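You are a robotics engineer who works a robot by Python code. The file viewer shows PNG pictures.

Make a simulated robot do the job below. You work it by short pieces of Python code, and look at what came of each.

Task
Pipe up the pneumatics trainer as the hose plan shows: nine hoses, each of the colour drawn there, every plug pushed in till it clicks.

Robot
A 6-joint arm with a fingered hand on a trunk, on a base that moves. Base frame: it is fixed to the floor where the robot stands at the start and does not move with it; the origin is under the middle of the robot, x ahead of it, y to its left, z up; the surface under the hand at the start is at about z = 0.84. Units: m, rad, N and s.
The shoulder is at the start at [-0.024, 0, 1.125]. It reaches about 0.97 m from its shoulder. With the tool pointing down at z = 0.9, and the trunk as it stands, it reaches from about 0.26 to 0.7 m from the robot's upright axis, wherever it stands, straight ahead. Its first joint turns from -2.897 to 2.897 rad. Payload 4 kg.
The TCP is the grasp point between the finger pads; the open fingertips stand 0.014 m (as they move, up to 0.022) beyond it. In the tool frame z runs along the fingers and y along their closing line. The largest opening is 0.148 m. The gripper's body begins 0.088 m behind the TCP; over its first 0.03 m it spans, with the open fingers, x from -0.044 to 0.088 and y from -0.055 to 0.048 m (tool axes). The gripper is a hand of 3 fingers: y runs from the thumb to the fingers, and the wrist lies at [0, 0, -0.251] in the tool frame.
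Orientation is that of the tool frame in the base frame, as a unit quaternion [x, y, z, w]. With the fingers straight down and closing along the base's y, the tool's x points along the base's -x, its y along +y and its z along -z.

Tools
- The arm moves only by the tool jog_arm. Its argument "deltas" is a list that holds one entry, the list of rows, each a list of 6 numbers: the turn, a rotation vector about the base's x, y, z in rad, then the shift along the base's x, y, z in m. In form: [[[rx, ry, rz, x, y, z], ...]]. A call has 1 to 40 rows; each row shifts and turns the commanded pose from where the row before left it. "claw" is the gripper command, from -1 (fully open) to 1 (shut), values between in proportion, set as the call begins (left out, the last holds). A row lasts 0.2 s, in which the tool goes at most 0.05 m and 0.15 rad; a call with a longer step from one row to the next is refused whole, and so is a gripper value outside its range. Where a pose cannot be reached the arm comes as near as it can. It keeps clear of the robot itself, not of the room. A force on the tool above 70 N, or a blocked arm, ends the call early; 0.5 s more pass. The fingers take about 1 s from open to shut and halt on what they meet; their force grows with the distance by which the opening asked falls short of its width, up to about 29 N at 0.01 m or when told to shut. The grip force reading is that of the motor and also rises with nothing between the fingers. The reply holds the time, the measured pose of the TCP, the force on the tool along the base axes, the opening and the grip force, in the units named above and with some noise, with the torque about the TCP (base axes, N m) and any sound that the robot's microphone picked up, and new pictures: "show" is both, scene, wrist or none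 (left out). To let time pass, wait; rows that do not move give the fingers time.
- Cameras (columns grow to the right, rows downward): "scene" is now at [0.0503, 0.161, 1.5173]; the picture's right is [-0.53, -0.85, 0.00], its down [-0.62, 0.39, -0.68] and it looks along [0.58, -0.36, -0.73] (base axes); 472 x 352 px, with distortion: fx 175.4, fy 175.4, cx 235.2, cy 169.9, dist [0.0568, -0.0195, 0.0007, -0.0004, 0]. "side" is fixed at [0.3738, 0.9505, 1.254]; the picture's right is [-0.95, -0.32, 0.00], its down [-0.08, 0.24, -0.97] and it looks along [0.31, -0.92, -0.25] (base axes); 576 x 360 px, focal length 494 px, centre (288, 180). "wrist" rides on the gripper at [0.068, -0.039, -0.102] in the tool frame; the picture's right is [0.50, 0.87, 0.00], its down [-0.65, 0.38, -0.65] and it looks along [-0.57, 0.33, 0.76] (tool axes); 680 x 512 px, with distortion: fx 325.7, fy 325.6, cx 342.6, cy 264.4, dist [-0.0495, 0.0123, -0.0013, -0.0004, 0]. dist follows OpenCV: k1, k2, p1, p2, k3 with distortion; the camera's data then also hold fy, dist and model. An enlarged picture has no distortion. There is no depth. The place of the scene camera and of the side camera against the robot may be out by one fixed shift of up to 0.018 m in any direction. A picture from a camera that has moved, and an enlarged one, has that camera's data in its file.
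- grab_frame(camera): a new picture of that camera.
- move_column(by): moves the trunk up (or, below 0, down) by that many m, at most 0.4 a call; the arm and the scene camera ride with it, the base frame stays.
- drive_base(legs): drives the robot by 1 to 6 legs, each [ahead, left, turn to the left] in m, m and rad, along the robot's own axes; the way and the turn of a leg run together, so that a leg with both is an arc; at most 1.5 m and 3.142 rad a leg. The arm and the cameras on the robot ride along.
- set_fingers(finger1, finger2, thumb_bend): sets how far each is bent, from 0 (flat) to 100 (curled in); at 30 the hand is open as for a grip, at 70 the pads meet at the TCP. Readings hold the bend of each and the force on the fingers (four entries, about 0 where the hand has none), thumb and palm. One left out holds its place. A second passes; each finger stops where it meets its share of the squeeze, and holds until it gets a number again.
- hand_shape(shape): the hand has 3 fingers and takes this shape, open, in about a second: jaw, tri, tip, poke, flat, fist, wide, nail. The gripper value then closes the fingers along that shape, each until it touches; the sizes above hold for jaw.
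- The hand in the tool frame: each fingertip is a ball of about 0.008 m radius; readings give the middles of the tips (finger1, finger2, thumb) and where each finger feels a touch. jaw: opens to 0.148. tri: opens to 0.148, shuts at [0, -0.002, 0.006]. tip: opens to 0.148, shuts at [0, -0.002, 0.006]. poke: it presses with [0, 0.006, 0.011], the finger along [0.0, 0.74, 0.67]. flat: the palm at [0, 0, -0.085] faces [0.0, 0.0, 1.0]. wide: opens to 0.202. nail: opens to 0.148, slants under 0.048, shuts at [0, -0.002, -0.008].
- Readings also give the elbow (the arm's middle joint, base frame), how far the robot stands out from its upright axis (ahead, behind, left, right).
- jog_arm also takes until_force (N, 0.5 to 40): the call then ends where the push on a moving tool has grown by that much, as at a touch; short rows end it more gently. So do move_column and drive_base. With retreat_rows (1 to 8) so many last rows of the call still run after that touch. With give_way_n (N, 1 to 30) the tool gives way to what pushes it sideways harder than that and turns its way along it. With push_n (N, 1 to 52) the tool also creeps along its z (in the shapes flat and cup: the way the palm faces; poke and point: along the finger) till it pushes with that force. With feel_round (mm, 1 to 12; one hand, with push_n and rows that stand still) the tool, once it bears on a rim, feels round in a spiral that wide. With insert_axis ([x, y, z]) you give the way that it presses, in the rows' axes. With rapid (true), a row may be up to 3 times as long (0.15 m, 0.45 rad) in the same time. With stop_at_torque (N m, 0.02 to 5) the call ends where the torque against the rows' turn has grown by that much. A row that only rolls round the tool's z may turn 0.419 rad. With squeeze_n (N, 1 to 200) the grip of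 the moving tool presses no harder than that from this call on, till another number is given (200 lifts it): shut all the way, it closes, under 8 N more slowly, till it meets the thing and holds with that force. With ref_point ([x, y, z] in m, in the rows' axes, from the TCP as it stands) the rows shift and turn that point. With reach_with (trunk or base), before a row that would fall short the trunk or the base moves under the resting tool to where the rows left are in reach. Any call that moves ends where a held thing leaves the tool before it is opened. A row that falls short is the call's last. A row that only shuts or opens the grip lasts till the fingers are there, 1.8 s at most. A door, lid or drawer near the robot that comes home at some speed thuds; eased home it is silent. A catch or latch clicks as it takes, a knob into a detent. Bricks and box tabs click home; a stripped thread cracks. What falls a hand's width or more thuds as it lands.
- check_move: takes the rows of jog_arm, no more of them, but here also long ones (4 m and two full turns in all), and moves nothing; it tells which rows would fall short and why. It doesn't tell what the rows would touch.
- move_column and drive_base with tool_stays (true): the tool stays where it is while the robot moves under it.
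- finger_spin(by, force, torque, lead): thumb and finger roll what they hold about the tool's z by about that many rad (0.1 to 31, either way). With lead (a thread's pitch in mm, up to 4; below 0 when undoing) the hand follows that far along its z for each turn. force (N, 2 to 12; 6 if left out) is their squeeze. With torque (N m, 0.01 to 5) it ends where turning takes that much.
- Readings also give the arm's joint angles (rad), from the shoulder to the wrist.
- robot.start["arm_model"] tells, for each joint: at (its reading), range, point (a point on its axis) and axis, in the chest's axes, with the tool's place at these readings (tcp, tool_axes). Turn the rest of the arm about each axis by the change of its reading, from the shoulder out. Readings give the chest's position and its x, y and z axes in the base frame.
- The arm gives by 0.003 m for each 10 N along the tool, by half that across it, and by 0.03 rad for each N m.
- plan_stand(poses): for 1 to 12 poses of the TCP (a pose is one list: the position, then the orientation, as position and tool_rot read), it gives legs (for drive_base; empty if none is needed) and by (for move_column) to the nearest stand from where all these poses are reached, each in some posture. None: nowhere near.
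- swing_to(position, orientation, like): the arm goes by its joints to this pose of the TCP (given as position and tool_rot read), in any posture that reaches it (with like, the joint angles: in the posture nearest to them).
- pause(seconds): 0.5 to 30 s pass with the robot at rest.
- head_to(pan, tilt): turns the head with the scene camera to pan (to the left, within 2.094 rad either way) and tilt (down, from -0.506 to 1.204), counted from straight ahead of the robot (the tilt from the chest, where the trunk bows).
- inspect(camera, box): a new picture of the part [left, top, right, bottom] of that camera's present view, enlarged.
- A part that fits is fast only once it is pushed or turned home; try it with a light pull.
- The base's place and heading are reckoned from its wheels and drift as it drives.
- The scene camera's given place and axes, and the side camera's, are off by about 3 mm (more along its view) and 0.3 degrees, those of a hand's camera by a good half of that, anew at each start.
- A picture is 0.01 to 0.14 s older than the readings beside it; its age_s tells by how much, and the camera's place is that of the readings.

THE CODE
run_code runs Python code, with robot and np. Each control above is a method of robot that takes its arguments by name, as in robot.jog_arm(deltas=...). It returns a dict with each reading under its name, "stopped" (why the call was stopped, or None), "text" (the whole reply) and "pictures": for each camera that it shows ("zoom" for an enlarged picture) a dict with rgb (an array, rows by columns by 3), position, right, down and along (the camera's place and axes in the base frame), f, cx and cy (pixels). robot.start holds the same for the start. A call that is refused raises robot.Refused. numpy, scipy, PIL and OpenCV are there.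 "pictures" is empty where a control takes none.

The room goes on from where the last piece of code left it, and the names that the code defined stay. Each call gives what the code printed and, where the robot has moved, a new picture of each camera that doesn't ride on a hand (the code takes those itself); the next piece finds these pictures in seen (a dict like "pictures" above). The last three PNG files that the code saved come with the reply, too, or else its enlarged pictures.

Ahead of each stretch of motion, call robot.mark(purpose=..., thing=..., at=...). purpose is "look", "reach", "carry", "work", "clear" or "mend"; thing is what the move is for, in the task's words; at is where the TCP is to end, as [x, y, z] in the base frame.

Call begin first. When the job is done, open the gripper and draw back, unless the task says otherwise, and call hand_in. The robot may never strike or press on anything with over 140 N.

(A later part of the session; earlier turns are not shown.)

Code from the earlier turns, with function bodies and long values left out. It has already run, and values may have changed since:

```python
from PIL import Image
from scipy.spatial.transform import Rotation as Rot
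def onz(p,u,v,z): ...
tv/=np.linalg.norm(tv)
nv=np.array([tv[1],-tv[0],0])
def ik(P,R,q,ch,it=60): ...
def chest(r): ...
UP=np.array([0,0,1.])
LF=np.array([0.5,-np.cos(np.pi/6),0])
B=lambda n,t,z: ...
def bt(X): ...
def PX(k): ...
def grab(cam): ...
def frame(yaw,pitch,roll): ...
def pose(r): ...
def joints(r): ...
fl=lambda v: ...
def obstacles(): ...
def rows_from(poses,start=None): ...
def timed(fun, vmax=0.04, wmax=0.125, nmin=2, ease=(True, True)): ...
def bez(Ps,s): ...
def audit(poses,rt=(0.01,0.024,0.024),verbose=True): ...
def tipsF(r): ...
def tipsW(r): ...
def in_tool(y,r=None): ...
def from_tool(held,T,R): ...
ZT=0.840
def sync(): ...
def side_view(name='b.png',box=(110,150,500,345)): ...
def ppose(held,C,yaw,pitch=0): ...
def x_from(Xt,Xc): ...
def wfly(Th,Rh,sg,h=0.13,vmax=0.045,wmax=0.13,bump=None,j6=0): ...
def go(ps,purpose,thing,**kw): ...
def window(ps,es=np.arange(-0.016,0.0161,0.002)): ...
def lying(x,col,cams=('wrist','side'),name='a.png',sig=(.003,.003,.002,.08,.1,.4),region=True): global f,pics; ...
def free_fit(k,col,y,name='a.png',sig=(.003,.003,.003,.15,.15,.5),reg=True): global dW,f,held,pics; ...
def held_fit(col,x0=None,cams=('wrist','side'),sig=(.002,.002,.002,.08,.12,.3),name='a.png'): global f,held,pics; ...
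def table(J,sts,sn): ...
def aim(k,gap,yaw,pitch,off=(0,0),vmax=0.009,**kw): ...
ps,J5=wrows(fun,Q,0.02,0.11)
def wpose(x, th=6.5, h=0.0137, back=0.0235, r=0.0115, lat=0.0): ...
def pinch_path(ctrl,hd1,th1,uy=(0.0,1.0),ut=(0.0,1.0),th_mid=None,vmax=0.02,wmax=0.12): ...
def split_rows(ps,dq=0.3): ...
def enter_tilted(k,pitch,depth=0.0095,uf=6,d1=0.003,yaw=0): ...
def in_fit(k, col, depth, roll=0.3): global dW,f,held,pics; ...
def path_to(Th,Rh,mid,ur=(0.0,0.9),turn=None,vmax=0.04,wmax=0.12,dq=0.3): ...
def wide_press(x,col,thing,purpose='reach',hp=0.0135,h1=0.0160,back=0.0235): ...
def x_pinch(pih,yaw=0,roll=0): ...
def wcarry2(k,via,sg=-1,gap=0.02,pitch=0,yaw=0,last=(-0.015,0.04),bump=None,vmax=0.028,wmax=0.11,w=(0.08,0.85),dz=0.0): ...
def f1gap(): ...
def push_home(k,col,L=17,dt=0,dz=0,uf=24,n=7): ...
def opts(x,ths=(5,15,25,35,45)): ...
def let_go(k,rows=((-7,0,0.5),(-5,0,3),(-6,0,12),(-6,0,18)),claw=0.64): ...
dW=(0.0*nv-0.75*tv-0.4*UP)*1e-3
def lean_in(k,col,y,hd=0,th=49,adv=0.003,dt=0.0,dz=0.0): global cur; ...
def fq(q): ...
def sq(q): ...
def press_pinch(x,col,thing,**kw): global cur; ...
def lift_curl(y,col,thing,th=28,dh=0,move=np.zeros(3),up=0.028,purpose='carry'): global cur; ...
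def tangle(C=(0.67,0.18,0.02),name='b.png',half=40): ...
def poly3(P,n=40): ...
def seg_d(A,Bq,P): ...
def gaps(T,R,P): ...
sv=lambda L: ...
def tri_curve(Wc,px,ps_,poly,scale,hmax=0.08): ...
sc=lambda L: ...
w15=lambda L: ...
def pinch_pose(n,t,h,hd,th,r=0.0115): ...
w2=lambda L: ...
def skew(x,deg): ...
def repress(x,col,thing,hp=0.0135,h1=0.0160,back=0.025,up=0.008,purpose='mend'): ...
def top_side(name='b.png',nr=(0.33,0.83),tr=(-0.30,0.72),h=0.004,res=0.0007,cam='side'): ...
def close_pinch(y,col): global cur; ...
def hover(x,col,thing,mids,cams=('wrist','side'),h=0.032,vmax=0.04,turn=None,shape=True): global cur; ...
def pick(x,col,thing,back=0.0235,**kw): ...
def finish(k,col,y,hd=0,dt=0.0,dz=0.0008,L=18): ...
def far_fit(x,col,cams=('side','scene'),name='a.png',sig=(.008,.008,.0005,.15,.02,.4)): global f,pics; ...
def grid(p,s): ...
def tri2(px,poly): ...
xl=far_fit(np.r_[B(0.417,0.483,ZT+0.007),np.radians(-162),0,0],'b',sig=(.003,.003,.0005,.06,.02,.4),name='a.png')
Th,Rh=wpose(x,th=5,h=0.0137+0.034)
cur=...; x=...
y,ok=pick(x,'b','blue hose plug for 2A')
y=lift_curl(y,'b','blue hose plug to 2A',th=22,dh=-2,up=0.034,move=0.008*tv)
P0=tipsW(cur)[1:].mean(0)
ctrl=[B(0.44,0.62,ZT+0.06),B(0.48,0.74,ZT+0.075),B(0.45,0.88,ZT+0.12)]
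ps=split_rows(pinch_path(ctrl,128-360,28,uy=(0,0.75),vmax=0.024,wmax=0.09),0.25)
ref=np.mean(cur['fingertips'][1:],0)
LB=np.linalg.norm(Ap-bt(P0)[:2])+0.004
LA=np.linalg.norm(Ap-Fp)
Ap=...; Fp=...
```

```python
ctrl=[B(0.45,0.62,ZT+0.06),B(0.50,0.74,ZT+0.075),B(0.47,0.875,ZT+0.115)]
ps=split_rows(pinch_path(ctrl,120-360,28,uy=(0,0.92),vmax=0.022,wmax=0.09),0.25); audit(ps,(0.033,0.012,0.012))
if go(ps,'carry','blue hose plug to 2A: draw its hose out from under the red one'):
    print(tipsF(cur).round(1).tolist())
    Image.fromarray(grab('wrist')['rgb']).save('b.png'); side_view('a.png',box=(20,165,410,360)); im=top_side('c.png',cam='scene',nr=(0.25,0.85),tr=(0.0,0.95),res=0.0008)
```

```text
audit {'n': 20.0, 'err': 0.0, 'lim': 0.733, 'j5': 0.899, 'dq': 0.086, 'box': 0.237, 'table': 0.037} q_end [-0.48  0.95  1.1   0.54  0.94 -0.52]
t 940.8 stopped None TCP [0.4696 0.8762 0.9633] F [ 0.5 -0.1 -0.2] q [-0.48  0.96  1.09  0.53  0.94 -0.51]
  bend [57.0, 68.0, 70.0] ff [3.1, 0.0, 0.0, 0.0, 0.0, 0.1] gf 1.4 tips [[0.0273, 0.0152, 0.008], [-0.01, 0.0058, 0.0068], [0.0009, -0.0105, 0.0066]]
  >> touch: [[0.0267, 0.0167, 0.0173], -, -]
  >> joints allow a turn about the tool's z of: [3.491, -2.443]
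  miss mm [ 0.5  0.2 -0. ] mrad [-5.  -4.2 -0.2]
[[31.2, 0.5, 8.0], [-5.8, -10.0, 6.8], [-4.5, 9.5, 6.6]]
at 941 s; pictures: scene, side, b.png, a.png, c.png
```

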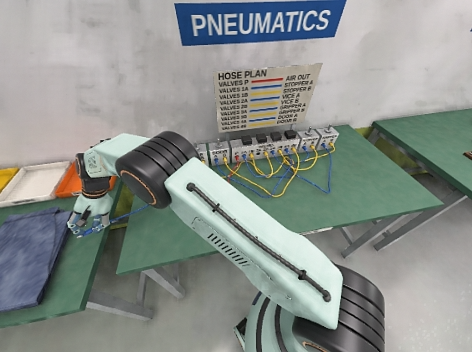

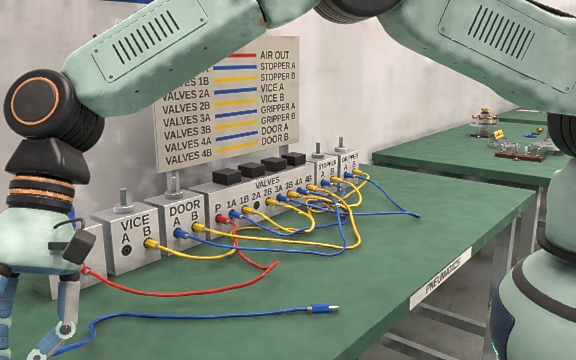

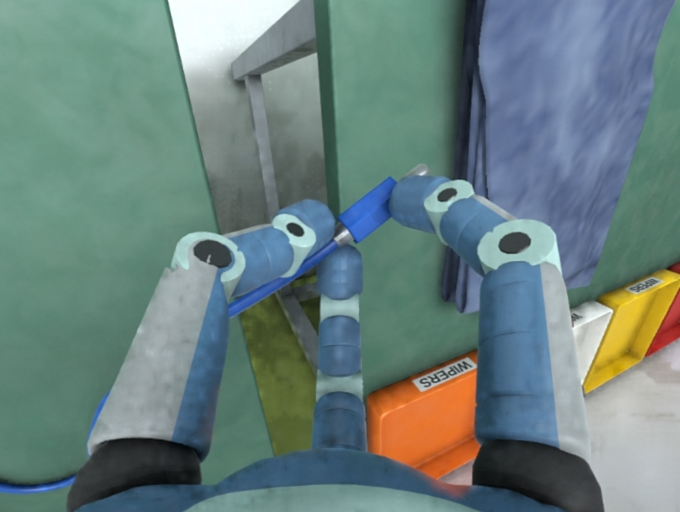

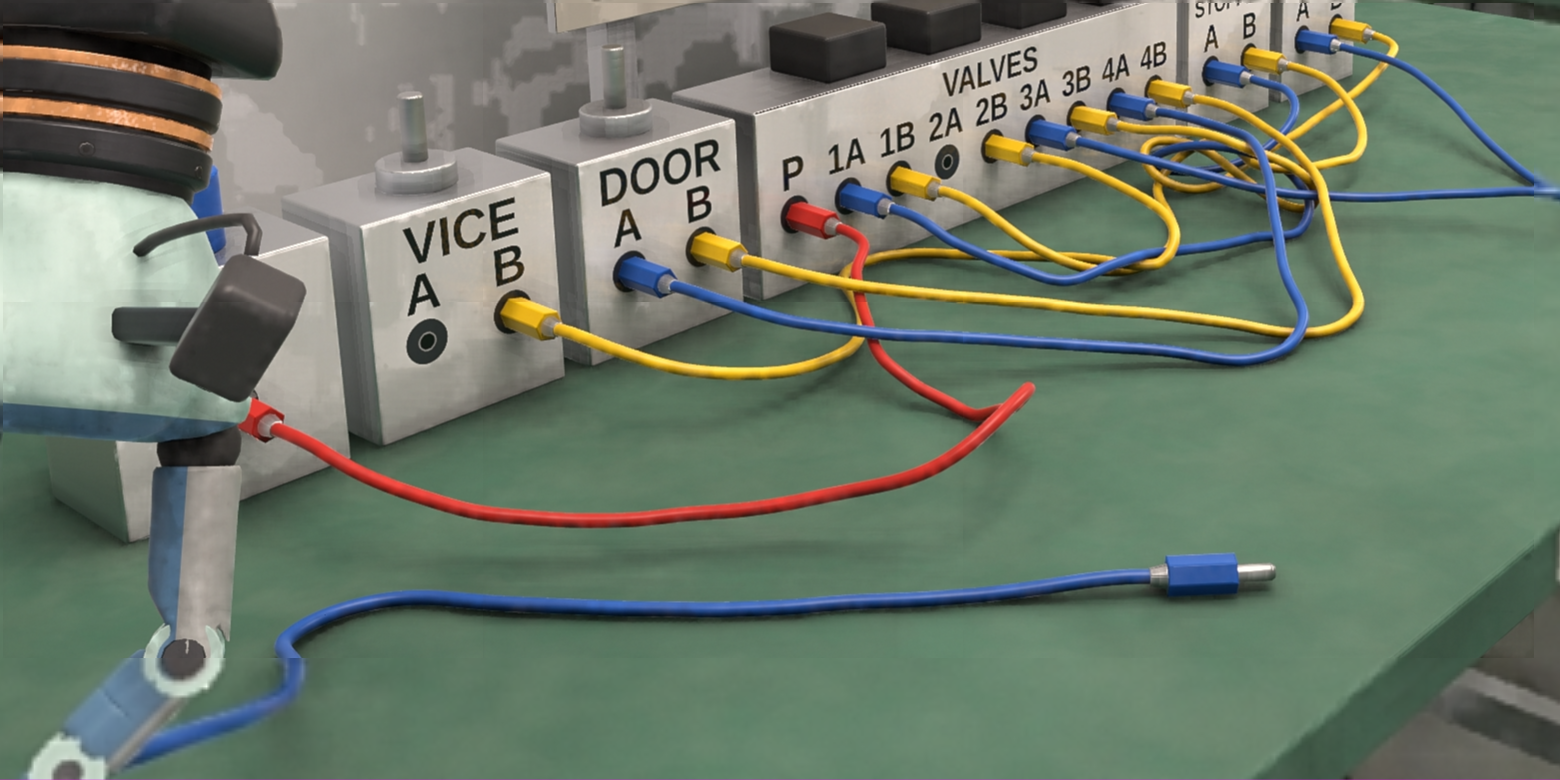

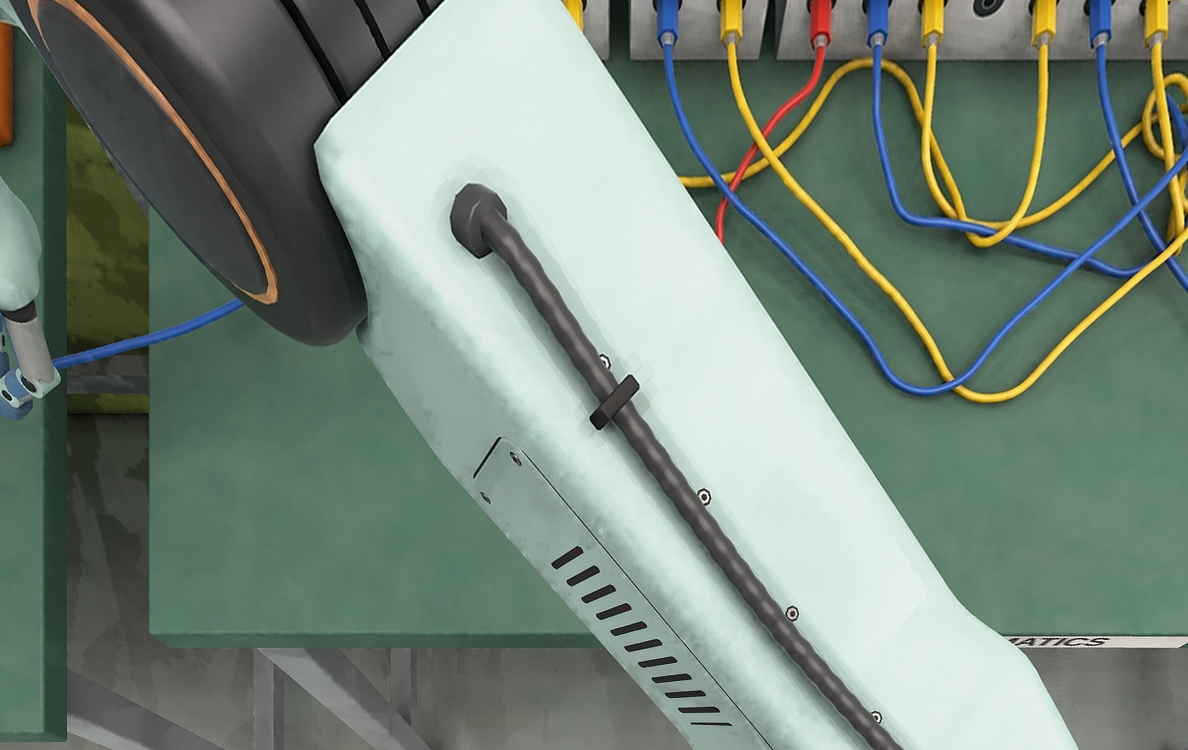

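```python
D=grab('side'); Fp=onz(D,20+1200/4,165+575/4,ZT+0.007); print(bt(Fp)); print(obstacles())
held=in_tool(x_pinch(64,yaw=0))
ps=wcarry2('2A',[(0.50,0.93,1.17),(0.70,0.75,1.42),(0.75,0.40,1.44),(0.68,0.16,1.20)],sg=-1,pitch=13,yaw=-2,gap=0.024,dz=0.016,last=(-0.03,0.07),vmax=0.04,wmax=0.11,w=(0.03,0.92),bump=(0,0.22,0))
print(J5.round(2)); print([round(float(np.linalg.norm(p[0]-Fp)),2) for p in ps])
print(window(ps,np.arange(-0.044,0.0441,0.004)))
```

```text
[0.4319 0.4323 0.847 ]
[((np.float64(0.8049572622936169), np.float64(-0.2948452589839515), 0.84), (np.float64(0.8749572622936168), np.float64(0.6901547410160486), 0.95)), ((np.float64(0.8169572622936169), np.float64(-0.27484525898395146), 0.84), (np.float64(0.8649572622936168), np.float64(0.6601547410160485), 0.995)), ((np.float64(0.8899572622936168), np.float64(-0.12484525898395149), 0.84), (np.float64(0.9249572622936169), np.float64(0.3951547410160485), 1.3)), ((1.0, -2, 0), (2, 2, 3))]
q [-0.48  0.95  1.1   0.53  0.94 -0.52] -> [ 0.57  0.8   1.82 -0.58 -0.26  1.5 ] margin [0.56 3.  ] rows 36 clear [0.037 0.038]
   [0.464 0.896 0.974] [120.   2.  -1.] 0.312
   [0.497 0.888 1.073] [115.   2.  -8.] 0.318
   [0.54  0.849 1.161] [105.   3. -13.] 0.319
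   [0.585 0.784 1.232] [ 93.   4. -17.] 0.326
   [0.626 0.7   1.282] [ 79.   6. -20.] 0.327
   [0.66  0.6   1.307] [ 64.   9. -22.] 0.257
   [0.685 0.495 1.302] [ 48.  11. -23.] 0.214
   [0.7   0.393 1.267] [ 33.  13. -22.] 0.178
   [0.709 0.305 1.205] [ 20.  13. -19.] 0.167
   [0.715 0.238 1.124] [ 10.  13. -15.] 0.16
   [0.723 0.195 1.029] [ 3. 16. -7.] 0.092
   [0.741 0.178 0.927] [-2. 14. -0.] 0.049
   [0.752 0.178 0.894] [-2. 13.  0.] 0.037
[ 0.94  0.94  0.93  0.92  0.91  0.9   0.88  0.87  0.85  0.84  0.82  0.8   0.77  0.75  0.72  0.69  0.65  0.61  0.57  0.53  0.48  0.43  0.39  0.35  0.31  0.28
  0.23  0.15  0.05 -0.06 -0.14 -0.2  -0.24 -0.26 -0.26 -0.26]
[0.47, 0.48, 0.49, 0.5, 0.51, 0.51, 0.52, 0.53, 0.53, 0.53, 0.54, 0.54, 0.54, 0.54, 0.54, 0.53, 0.53, 0.52, 0.52, 0.51, 0.5, 0.49, 0.48, 0.47, 0.46, 0.45, 0.44, 0.43, 0.42, 0.41, 0.4, 0.4, 0.39, 0.39, 0.39, 0.39]
.........#####.........
(5, np.float64(4.163336342344337e-17))
at 941 s; pictures: scene, side
```

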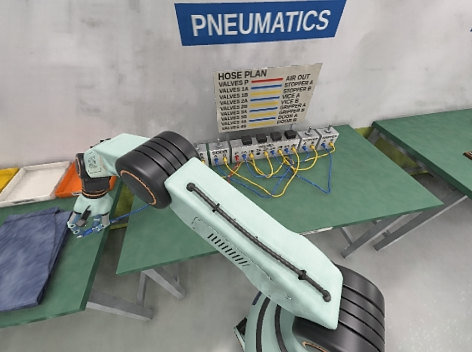

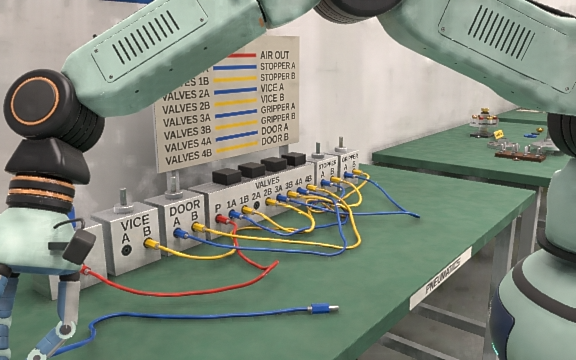

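```python
ps=wcarry2('2A',[(0.50,0.93,1.17),(0.70,0.75,1.42),(0.75,0.40,1.44),(0.68,0.16,1.20)],sg=-1,pitch=13,yaw=-2,gap=0.024,dz=0.016,last=(-0.03,0.07),vmax=0.04,wmax=0.11,w=(0.03,0.92),bump=(0.15,-0.05,-0.1))
print(J5.round(2)); print(window(ps,np.arange(-0.044,0.0441,0.004)))
```

```text
q [-0.48  0.95  1.1   0.53  0.94 -0.52] -> [ 0.57  0.8   1.82 -0.58 -0.26  1.5 ] margin [0.5 3. ] rows 32 clear [0.037 0.038]
   [0.464 0.896 0.977] [120.   2.  -1.] 0.312
   [0.503 0.884 1.087] [113.   3.  -9.] 0.319
   [0.553 0.833 1.183] [101.   6. -16.] 0.319
   [0.603 0.751 1.256] [ 86.  10. -22.] 0.328
   [0.646 0.646 1.299] [ 70.  15. -24.] 0.287
   [0.678 0.529 1.307] [ 53.  19. -25.] 0.228
   [0.698 0.412 1.276] [ 36.  20. -22.] 0.184
   [0.709 0.311 1.21 ] [ 21.  21. -18.] 0.17
   [0.715 0.235 1.119] [ 10.  21. -12.] 0.156
   [0.726 0.189 1.009] [ 1. 18. -4.] 0.082
   [0.748 0.178 0.905] [-2. 13.  0.] 0.041
   [0.752 0.178 0.894] [-2. 13.  0.] 0.037
[ 0.94  0.93  0.9   0.87  0.83  0.8   0.76  0.72  0.68  0.63  0.59  0.54  0.49  0.44  0.4   0.36  0.33  0.3   0.27  0.23  0.18  0.11  0.03 -0.04 -0.11 -0.16
 -0.2  -0.23 -0.24 -0.26 -0.26 -0.26]
.........####......####
(4, np.float64(-0.00199999999999996))
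at 941 s; pictures: scene, side
```

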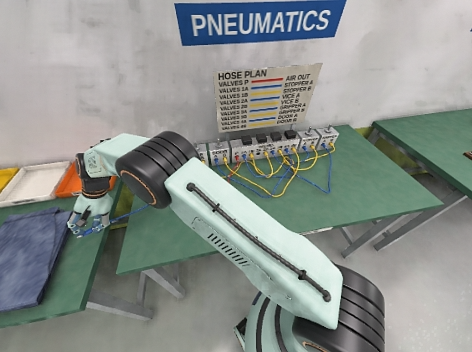

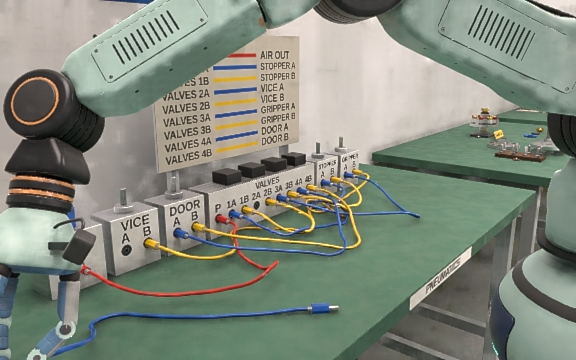

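```python
Ta,Ra=pose(cur); C0=Ta+Ra@held[0]; x0=from_tool(held,Ta,Ra); hd0=np.degrees(x0[3]); p0=np.degrees(x0[4])
a=frame(np.radians(2),np.radians(13),0)[:,0]; Cb=PX('2A')-nv*0.024-0.030*a+0.016*UP
ctrl=[C0]+[B(*v) for v in [(0.50,0.93,1.17),(0.70,0.75,1.42),(0.75,0.40,1.44),(0.68,0.16,1.20)]]+[Cb-0.03*nv+0.07*UP,Cb]
E=Rot.from_matrix(Ra@ppose(held,C0,hd0,p0)[1].T).as_rotvec()
def fun(s):
    u=np.clip((s-0.03)/0.87,0,1); u=0.6*u+0.4*u*u*(3-2*u); pt=p0+(13-p0)*u+20*np.sin(np.pi*u)**1.3
    C=bez(ctrl,s); R=Rot.from_rotvec(E*max(0,1-6*s)).as_matrix()@ppose(held,C,hd0+(2-hd0)*u,pt)[1]; return C-R@held[0],R
ps=split_rows(timed(fun,vmax=0.04,wmax=0.11),0.3); audit(ps,(0.03,0.012,0.012))
q=joints(cur)
for i,p in enumerate(ps):
    q=ik(*p,q,chest(cur))[0]
    if i%3==0 or i==len(ps)-1: x_=from_tool(held,*p); print(bt(x_[:3]).round(3),np.degrees(x_[3:]).round(),q.round(2))
print(robot.check_move(deltas=[rows_from(ps)])['text'][:200])
```

```text
audit {'n': 32.0, 'err': 0.0, 'lim': 0.524, 'j5': 0.246, 'dq': 0.287, 'box': 0.037, 'table': 0.038} q_end [ 0.59  0.8   1.81  2.34  0.28 -1.5 ]
[0.464 0.896 0.976] [120.   2.   0.] [-0.48  0.94  1.06  0.52  0.98 -0.49]
[0.503 0.884 1.087] [113.   4.   0.] [-0.42  0.83  0.97  0.52  1.13 -0.35]
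[0.553 0.832 1.183] [103.  10.   0.] [-0.3   0.68  1.01  0.6   1.18 -0.28]
[0.603 0.751 1.256] [92. 17.  0.] [-0.13  0.51  1.14  0.72  1.15 -0.29]
[0.646 0.647 1.299] [79. 23.  0.] [ 0.08  0.36  1.33  0.86  1.09 -0.35]
[0.678 0.531 1.307] [64. 27.  0.] [ 0.29  0.25  1.53  0.99  1.   -0.44]
[0.698 0.416 1.277] [50. 27.  0.] [ 0.47  0.19  1.7   1.08  0.89 -0.52]
[0.708 0.313 1.213] [35. 24.  0.] [ 0.59  0.22  1.83  1.15  0.72 -0.58]
[0.715 0.234 1.12 ] [20. 19.  0.] [ 0.65  0.33  1.92  1.27  0.49 -0.65]
[0.726 0.188 1.009] [ 7. 14.  0.] [ 0.63  0.53  1.93  1.69  0.29 -0.93]
[0.748 0.176 0.905] [ 2. 13.  0.] [ 0.6   0.77  1.83  2.31  0.28 -1.47]
[0.752 0.176 0.894] [ 2. 13.  0.] [ 0.59  0.8   1.81  2.34  0.28 -1.5 ]
every row is in reach
fingertips at the last pose, as now bent (base frame): [[0.771, -0.104, 0.909], [0.74, -0.104, 0.886], [0.747, -0.086, 0.886]]
at 941 s; pictures: scene, side
```

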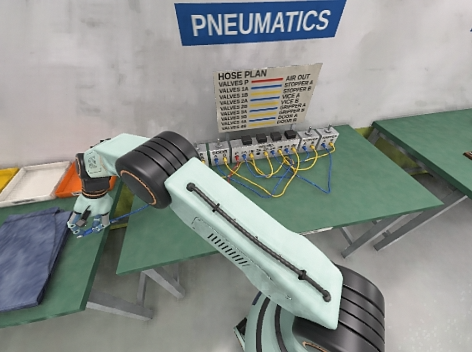

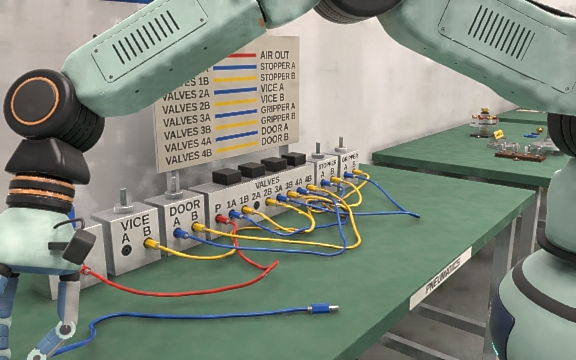

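```python
def fun(s):
    u=np.clip((s-0.03)/0.87,0,1); u=0.6*u+0.4*u*u*(3-2*u); pt=p0+(13-p0)*u+20*np.sin(np.pi*u)**1.3
    C=bez(ctrl,s); R=Rot.from_rotvec(E*max(0,1-6*s)).as_matrix()@ppose(held,C,hd0+(2-hd0)*u-8*np.sin(np.pi*u)**2,pt)[1]; return C-R@held[0],R
ps=split_rows(timed(fun,vmax=0.036,wmax=0.10),0.3); au=audit(ps,(0.03,0.012,0.012))
if au['j5']>0.2 and au['lim']>0.2 and len(ps)<=40 and go(ps,'carry','blue hose plug to 2A'):
    print(tipsF(cur).round(1).tolist())
    Image.fromarray(grab('wrist')['rgb']).save('b.png'); side_view('c.png')
    y=free_fit('2A','b',from_tool(held,*pose(cur))); print(dW*1e3)
```

```text
audit {'n': 35.0, 'err': 0.0, 'lim': 0.524, 'j5': 0.242, 'dq': 0.279, 'box': 0.037, 'table': 0.038} q_end [ 0.59  0.8   1.81  2.34  0.28 -1.5 ]
t 948.4 stopped None TCP [0.7278 0.1766 0.8953] F [ 0.2  0.6 -0.4] q [ 0.59  0.8   1.82  2.37  0.29 -1.53]
  bend [57.0, 67.0, 70.0] ff [3.5, 0.1, 0.0, 0.0, 0.1, 0.0] gf 1.3 tips [[0.0273, 0.0152, 0.008], [-0.01, 0.0058, 0.0068], [0.0009, -0.0105, 0.0066]]
  >> touch: [[0.0278, 0.0141, 0.0173], -, -]
  >> joints allow a turn about the tool's z of: [4.538, -1.396]
  miss mm [-2.   1.  -1.2] mrad [-1.7 -2.7  2.7]
[[31.2, 0.5, 8.0], [-5.8, -10.0, 6.8], [-4.5, 9.5, 6.6]]
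  wrist reg [ 1.4 -0.7 -1.2] [('1B', np.float64(11.13), 50), ('2A', np.float64(11.16), 72)]
   side reg [-0.   0.  -0.1] 2
plug [0.7524 0.1763 0.8919] [ 0.3 13.6 -5.9] [100, 75] 0.33
tip vs port [-23.4  -0.6  14.1]
tips [[9.9, 1.5, 14.8], [-23.7, -9.9, -0.2], [-23.2, 9.7, 0.7]]
[ 1.0341 -1.1356 -1.2287]
at 948 s; pictures: scene, side, b.png, c.png, a.png
```

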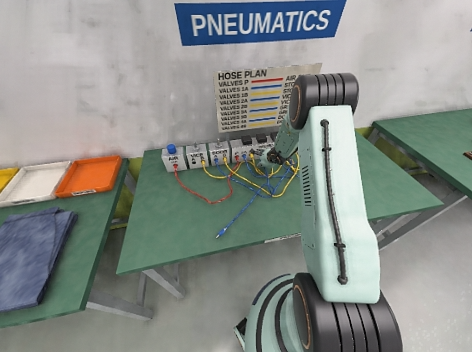

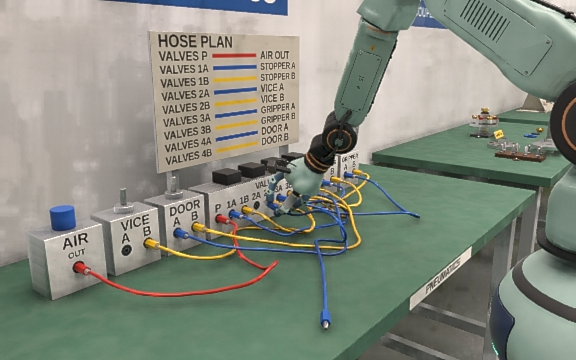

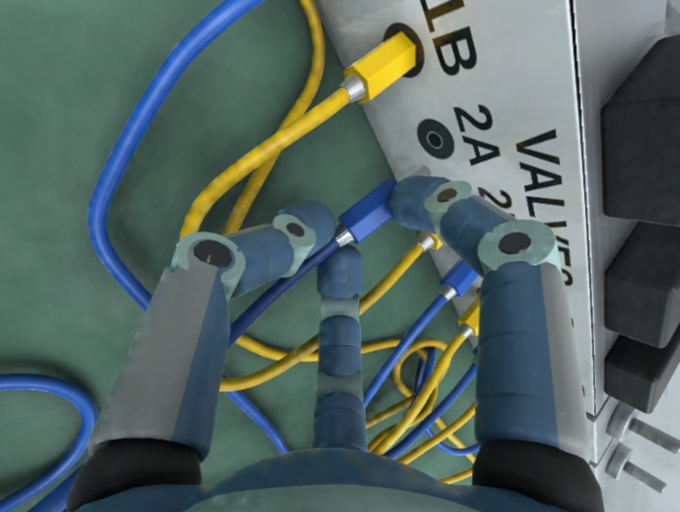

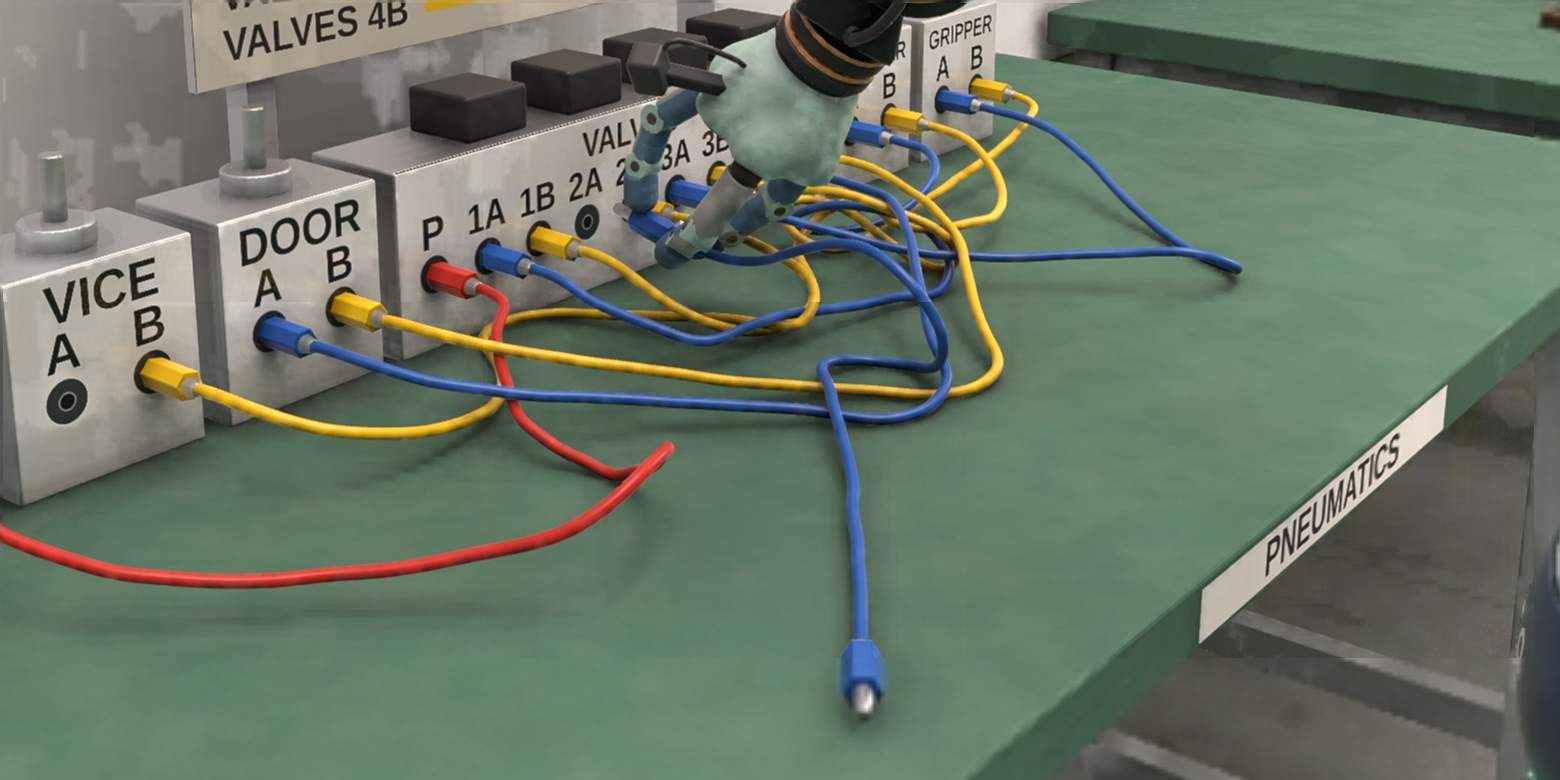

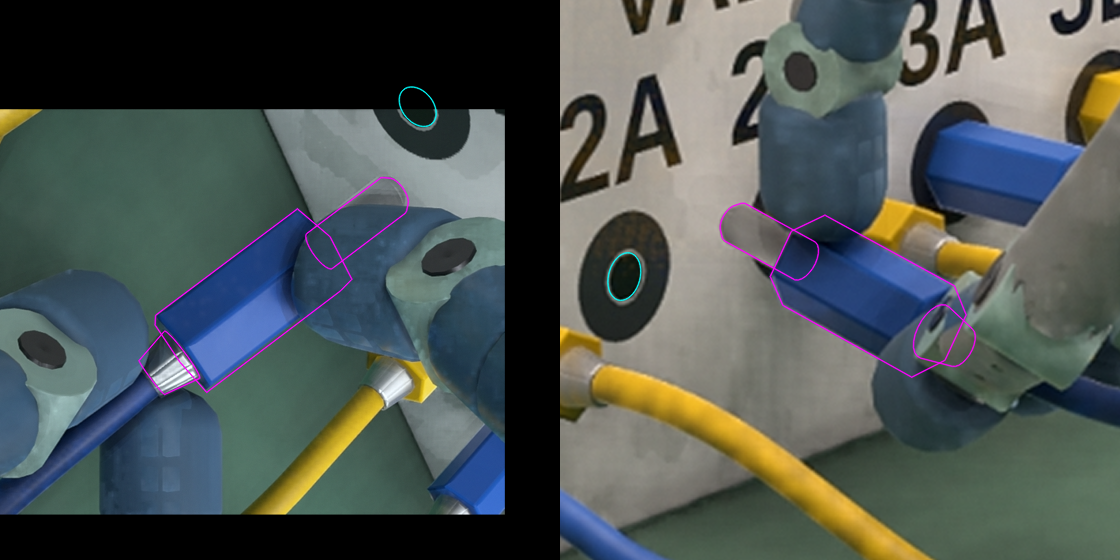

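```python
robot.mark(purpose='carry',thing='blue hose plug to 2A',at=fl(pose(cur)[0]+0.017*nv-0.014*UP))
if aim('2A',0.006,2,13,off=(0,-0.0005),box=-0.01):
    y=free_fit('2A','b',from_tool(held,*pose(cur))); print(dW*1e3,f1gap())
```

```text
audit {'n': 5.0, 'err': 0.0, 'lim': 0.505, 'j5': 0.277, 'dq': 0.055, 'box': 0.03, 'table': 0.019} q_end [ 0.6   0.86  1.73  2.2   0.28 -1.38]
t 949.8 stopped None TCP [0.746  0.1739 0.8801] F [-0.3 -0.1  0.1] q [ 0.6   0.86  1.72  2.18  0.28 -1.36]
  bend [57.0, 67.0, 70.0] ff [3.7, 0.1, 0.0, 0.0, 0.0, 0.0] gf 1.6 tips [[0.0273, 0.0152, 0.008], [-0.01, 0.0058, 0.0068], [0.0009, -0.0105, 0.0066]]
  >> touch: [[0.0276, 0.014, 0.0166], -, -]
  >> joints allow a turn about the tool's z of: [4.363, -1.571]
  miss mm [ 0.7 -2.2 -2.2] mrad [-0.2  2.5  1.1]
  wrist reg [-0.3 -0.  -1.3] [('1B', np.float64(11.0), 50), ('2A', np.float64(10.99), 53)]
   side reg [-0.   0.  -0.1] 2
plug [0.7696 0.1758 0.8772] [ 2.7 13.9 -0.9] [102, 60] 0.29
tip vs port [-6.3  0.  -0.5]
tips [[10.0, 1.4, 15.3], [-23.9, -9.5, 0.8], [-23.1, 10.1, 1.7]]
[-0.33    0.0815 -1.2575] [np.float64(15.2), np.float64(15.4)]
at 950 s; pictures: scene, side, a.png
```

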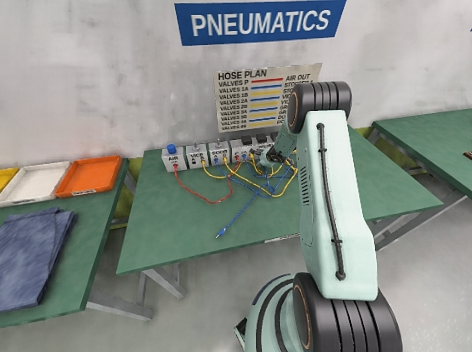

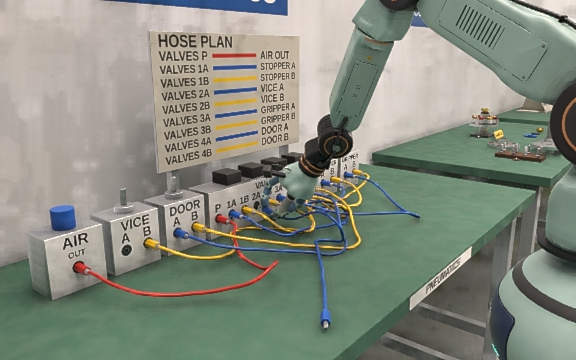

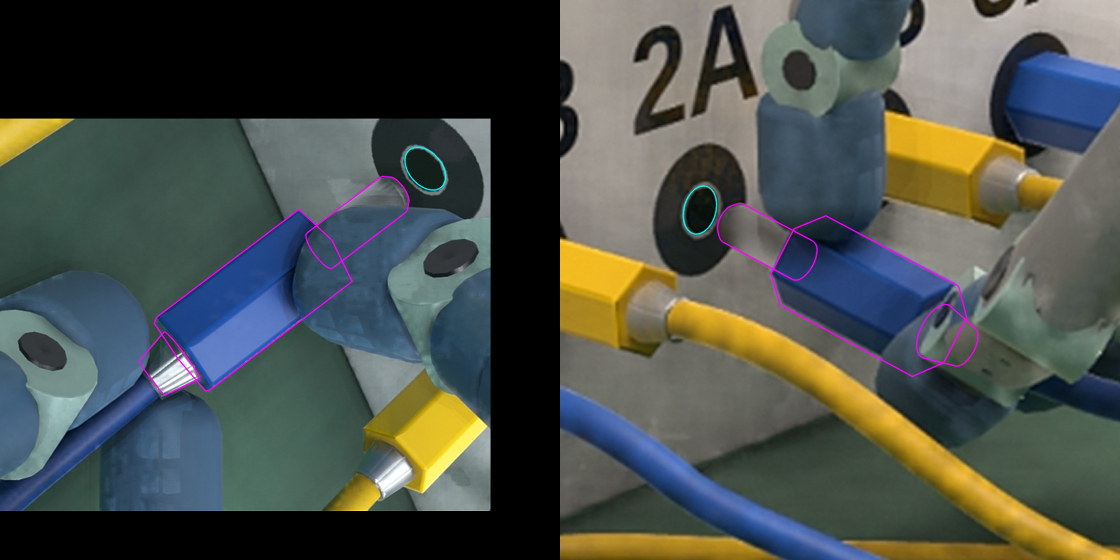

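```python
enter_tilted('2A',13.5,depth=0.008,uf=6,d1=0.003,yaw=2.5)
y=in_fit('2A','b',0.006,roll=y[5]%1.047); print(f1gap())
```

```text
audit {'n': 8.0, 'err': 0.0, 'lim': 0.697, 'j5': 0.237, 'dq': 0.038, 'box': 0.012, 'table': 0.023} q_end [ 0.59  0.85  1.68  2.01  0.24 -1.17]
side [ -0.      -2.2271 -12.2576]
t 951.9 stopped None TCP [0.7595 0.1775 0.8952] F [-3.5  1.   0.2] q [ 0.59  0.85  1.67  1.96  0.24 -1.13]
  bend [60.0, 67.0, 70.0] ff [0.0, 0.0, 0.0, 0.0, 0.0, 0.1] gf 0.2 tips [[0.0226, 0.0128, 0.0075], [-0.0089, 0.0049, 0.0073], [0.0009, -0.0105, 0.0066]]
  >> joints allow a turn about the tool's z of: [4.189, -1.92]
  miss mm [-1.3 -0.1 -0.6] mrad [3.9 3.9 3.8]
[[26.0, 0.2, 7.5], [-5.3, -8.7, 7.3], [-4.5, 9.5, 6.6]]
   side reg [-0.  -0.  -0.1] 3
plug [0.7817 0.1779 0.8862] [ -0.6  -0.6 132.4] [46, 65] 0.45
depth 6.7 tips in plug [[2.2, 0.0, 17.3], [-21.8, -10.6, -1.9], [-23.0, 7.6, -0.7]] tilt [-0.6 -0.6]
[np.float64(6.3), np.float64(6.5)]
at 952 s; pictures: scene, side, a.png
```

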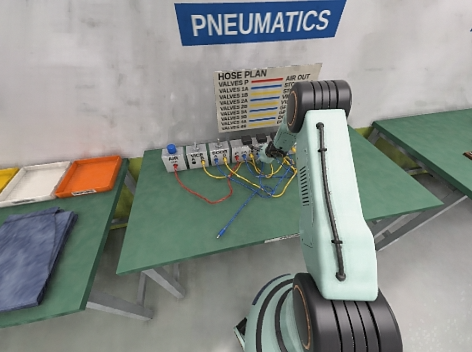

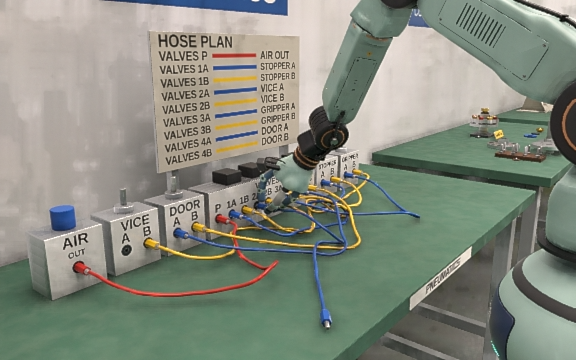

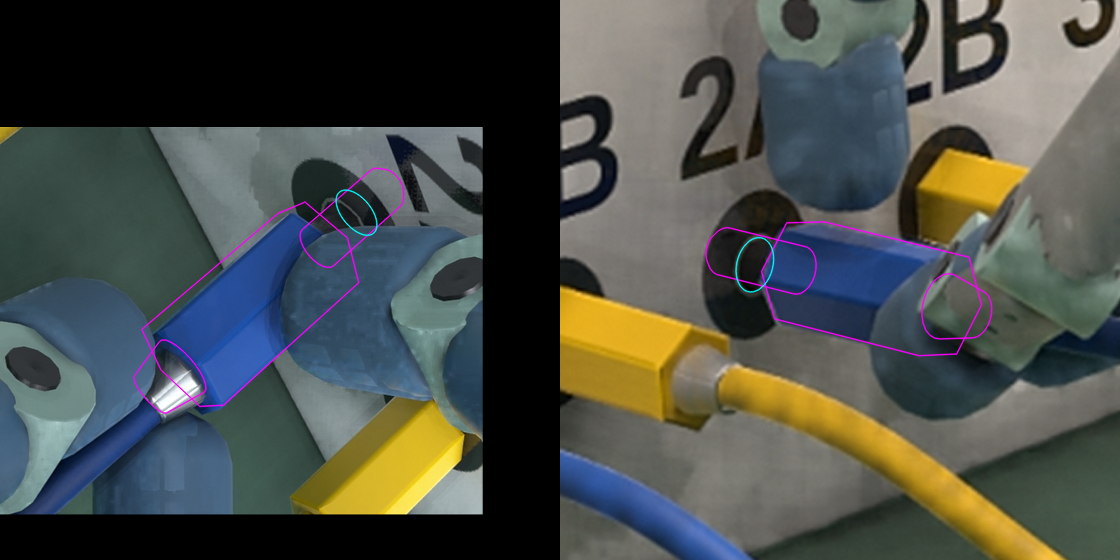

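```python
dW=np.zeros(3); y[5]=0.0
y=finish('2A','b',y,hd=4,dt=-0.0005,dz=-0.0003,L=17)
```

```text
audit {'n': 5.0, 'err': 0.0, 'lim': 0.342, 'j5': 0.261, 'dq': 0.198, 'box': 0.013, 'table': 0.035} q_end [ 0.6   0.88  1.77  2.52  0.46 -1.71]
t 954.4 stopped None TCP [0.7612 0.1754 0.8941] F [-6.  -0.   0.1] q [ 0.6   0.88  1.77  2.53  0.46 -1.71]
  bend [65.0, 67.0, 70.0] ff [0.0, 0.0, 0.0, 0.0, 0.0, 0.0] gf 0.0 tips [[0.015, 0.0094, 0.0061], [-0.011, 0.0048, 0.0065], [0.0009, -0.0105, 0.0066]]
  >> joints allow a turn about the tool's z of: [4.712, -1.222]
  miss mm [-0.4 -0.3 -0.2] mrad [ 2.3  0.3 -6.7]
   side reg [-0.  0. -0.] 2
plug [0.7856 0.175  0.8843] [ 2.9  2.  56.1] [83, 62] 0.39
depth 10.6 tips in plug [[-7.6, 1.1, 19.5], [-23.8, -8.2, 0.8], [-22.3, 11.1, 2.8]] tilt [2.9 2. ]
[np.float64(14.2), np.float64(15.1)] [[17.7, -0.6, 6.1], [-7.1, -9.7, 6.5], [-4.5, 9.5, 6.6]]
t 956.5 stopped None TCP [0.7707 0.1759 0.895 ] F [-21.5   0.    0. ] q [ 0.59  0.89  1.72  2.49  0.42 -1.66]
  bend [65.0, 67.0, 70.0] ff [0.1, 3.9, 0.0, 0.0, 11.1, 0.1] gf 7.9 tips [[0.015, 0.0094, 0.0061], [-0.0121, 0.0035, 0.0071], [0.0009, -0.0105, 0.0066]]
  >> touch: [-, [-0.0072, 0.0042, 0.0111], [0.001, -0.0078, 0.0106]]
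  >> joints allow a turn about the tool's z of: [4.538, -1.396]
  >> heard: snap
  touch f2 [-4.1 -7.2 11.1] h 44.4
  touch th [-3.   7.3 10.6] h 45.6
  moved [ 8.4  2.  -0.6]
[[17.7, -0.6, 6.1], [-8.7, -9.1, 7.1], [-4.5, 9.5, 6.6]] [np.float64(5.7), np.float64(6.4)] SNAP
depth wrist 15.5 side 16.2 tips in plug [[-4.1, -1.1, 17.2], [-20.9, -10.1, -3.0], [-19.1, 8.6, 0.5]] tilt [1.5 2.8]
['1A', 'SA', 'P', '1B', '2B', 'VB', 'SB', '3B', 'GB', '3A', 'GA', 'AIR', '4B', 'DB', 'DA', '4A', '2A']
at 957 s; pictures: scene, side, a.png
```

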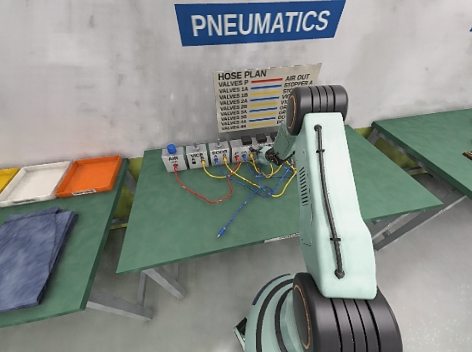

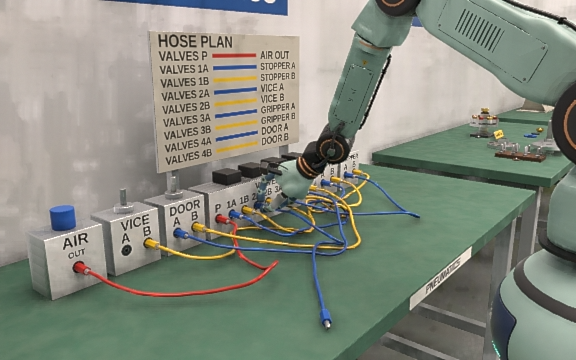

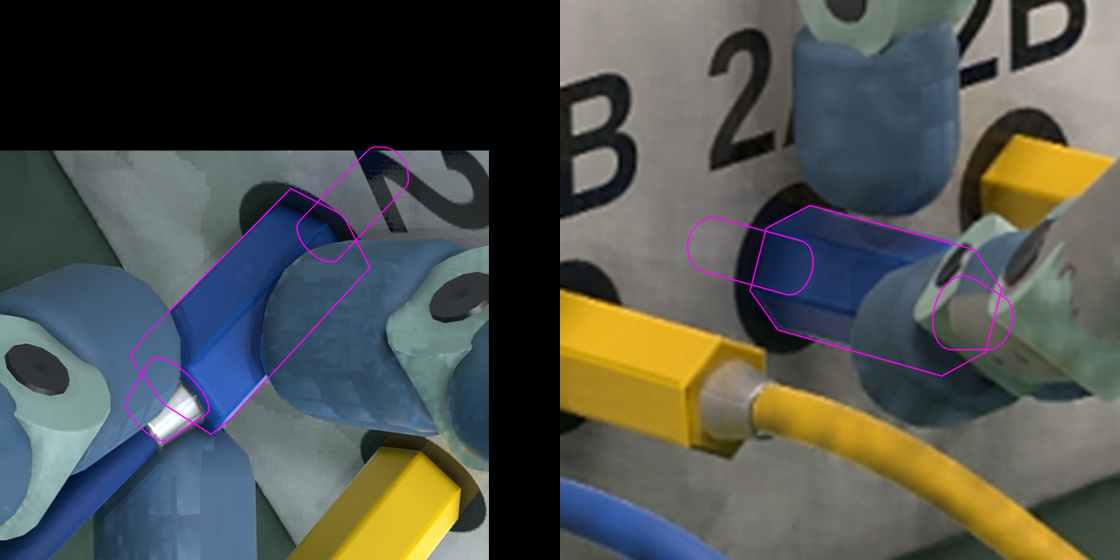

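```python
let_go('2A')
D=grab('side'); x=x_from(onz(D,328,328,ZT+0.007),onz(D,324,309,ZT+0.007)); print(bt(x[:3]),np.degrees(x[3]))
x=far_fit(x,'b',sig=(.006,.006,.0005,.12,.03,.4),name='a.png')
side_view('b.png'); im=top_side('c.png',cam='scene',tr=(-0.1,0.72))
```

```text
t 958.1 stopped None TCP [0.7557 0.1758 0.9287] F [-0.1 -0.4  0. ] q [ 0.61  0.79  1.81  2.47  0.43 -1.65]
  bend [63.0, 63.0, 63.0] ff [0.0, 0.0, 0.0, 0.0, 0.1, 0.1] gf 0.0 tips [[0.0183, 0.0103, 0.006], [-0.0185, 0.0108, 0.0065], [0.0005, -0.0215, 0.0059]]
  >> joints allow a turn about the tool's z of: [4.538, -1.396]
  moved [-14.1  -1.6  34.2]
[0.4111 0.4464 0.847 ] 131.21433402174995
plug [0.4087 0.4495 0.847 ] [131.8   0.6   6.3] [102, 131] 0.34
at 958 s; pictures: scene, side, a.png, b.png, c.png
```

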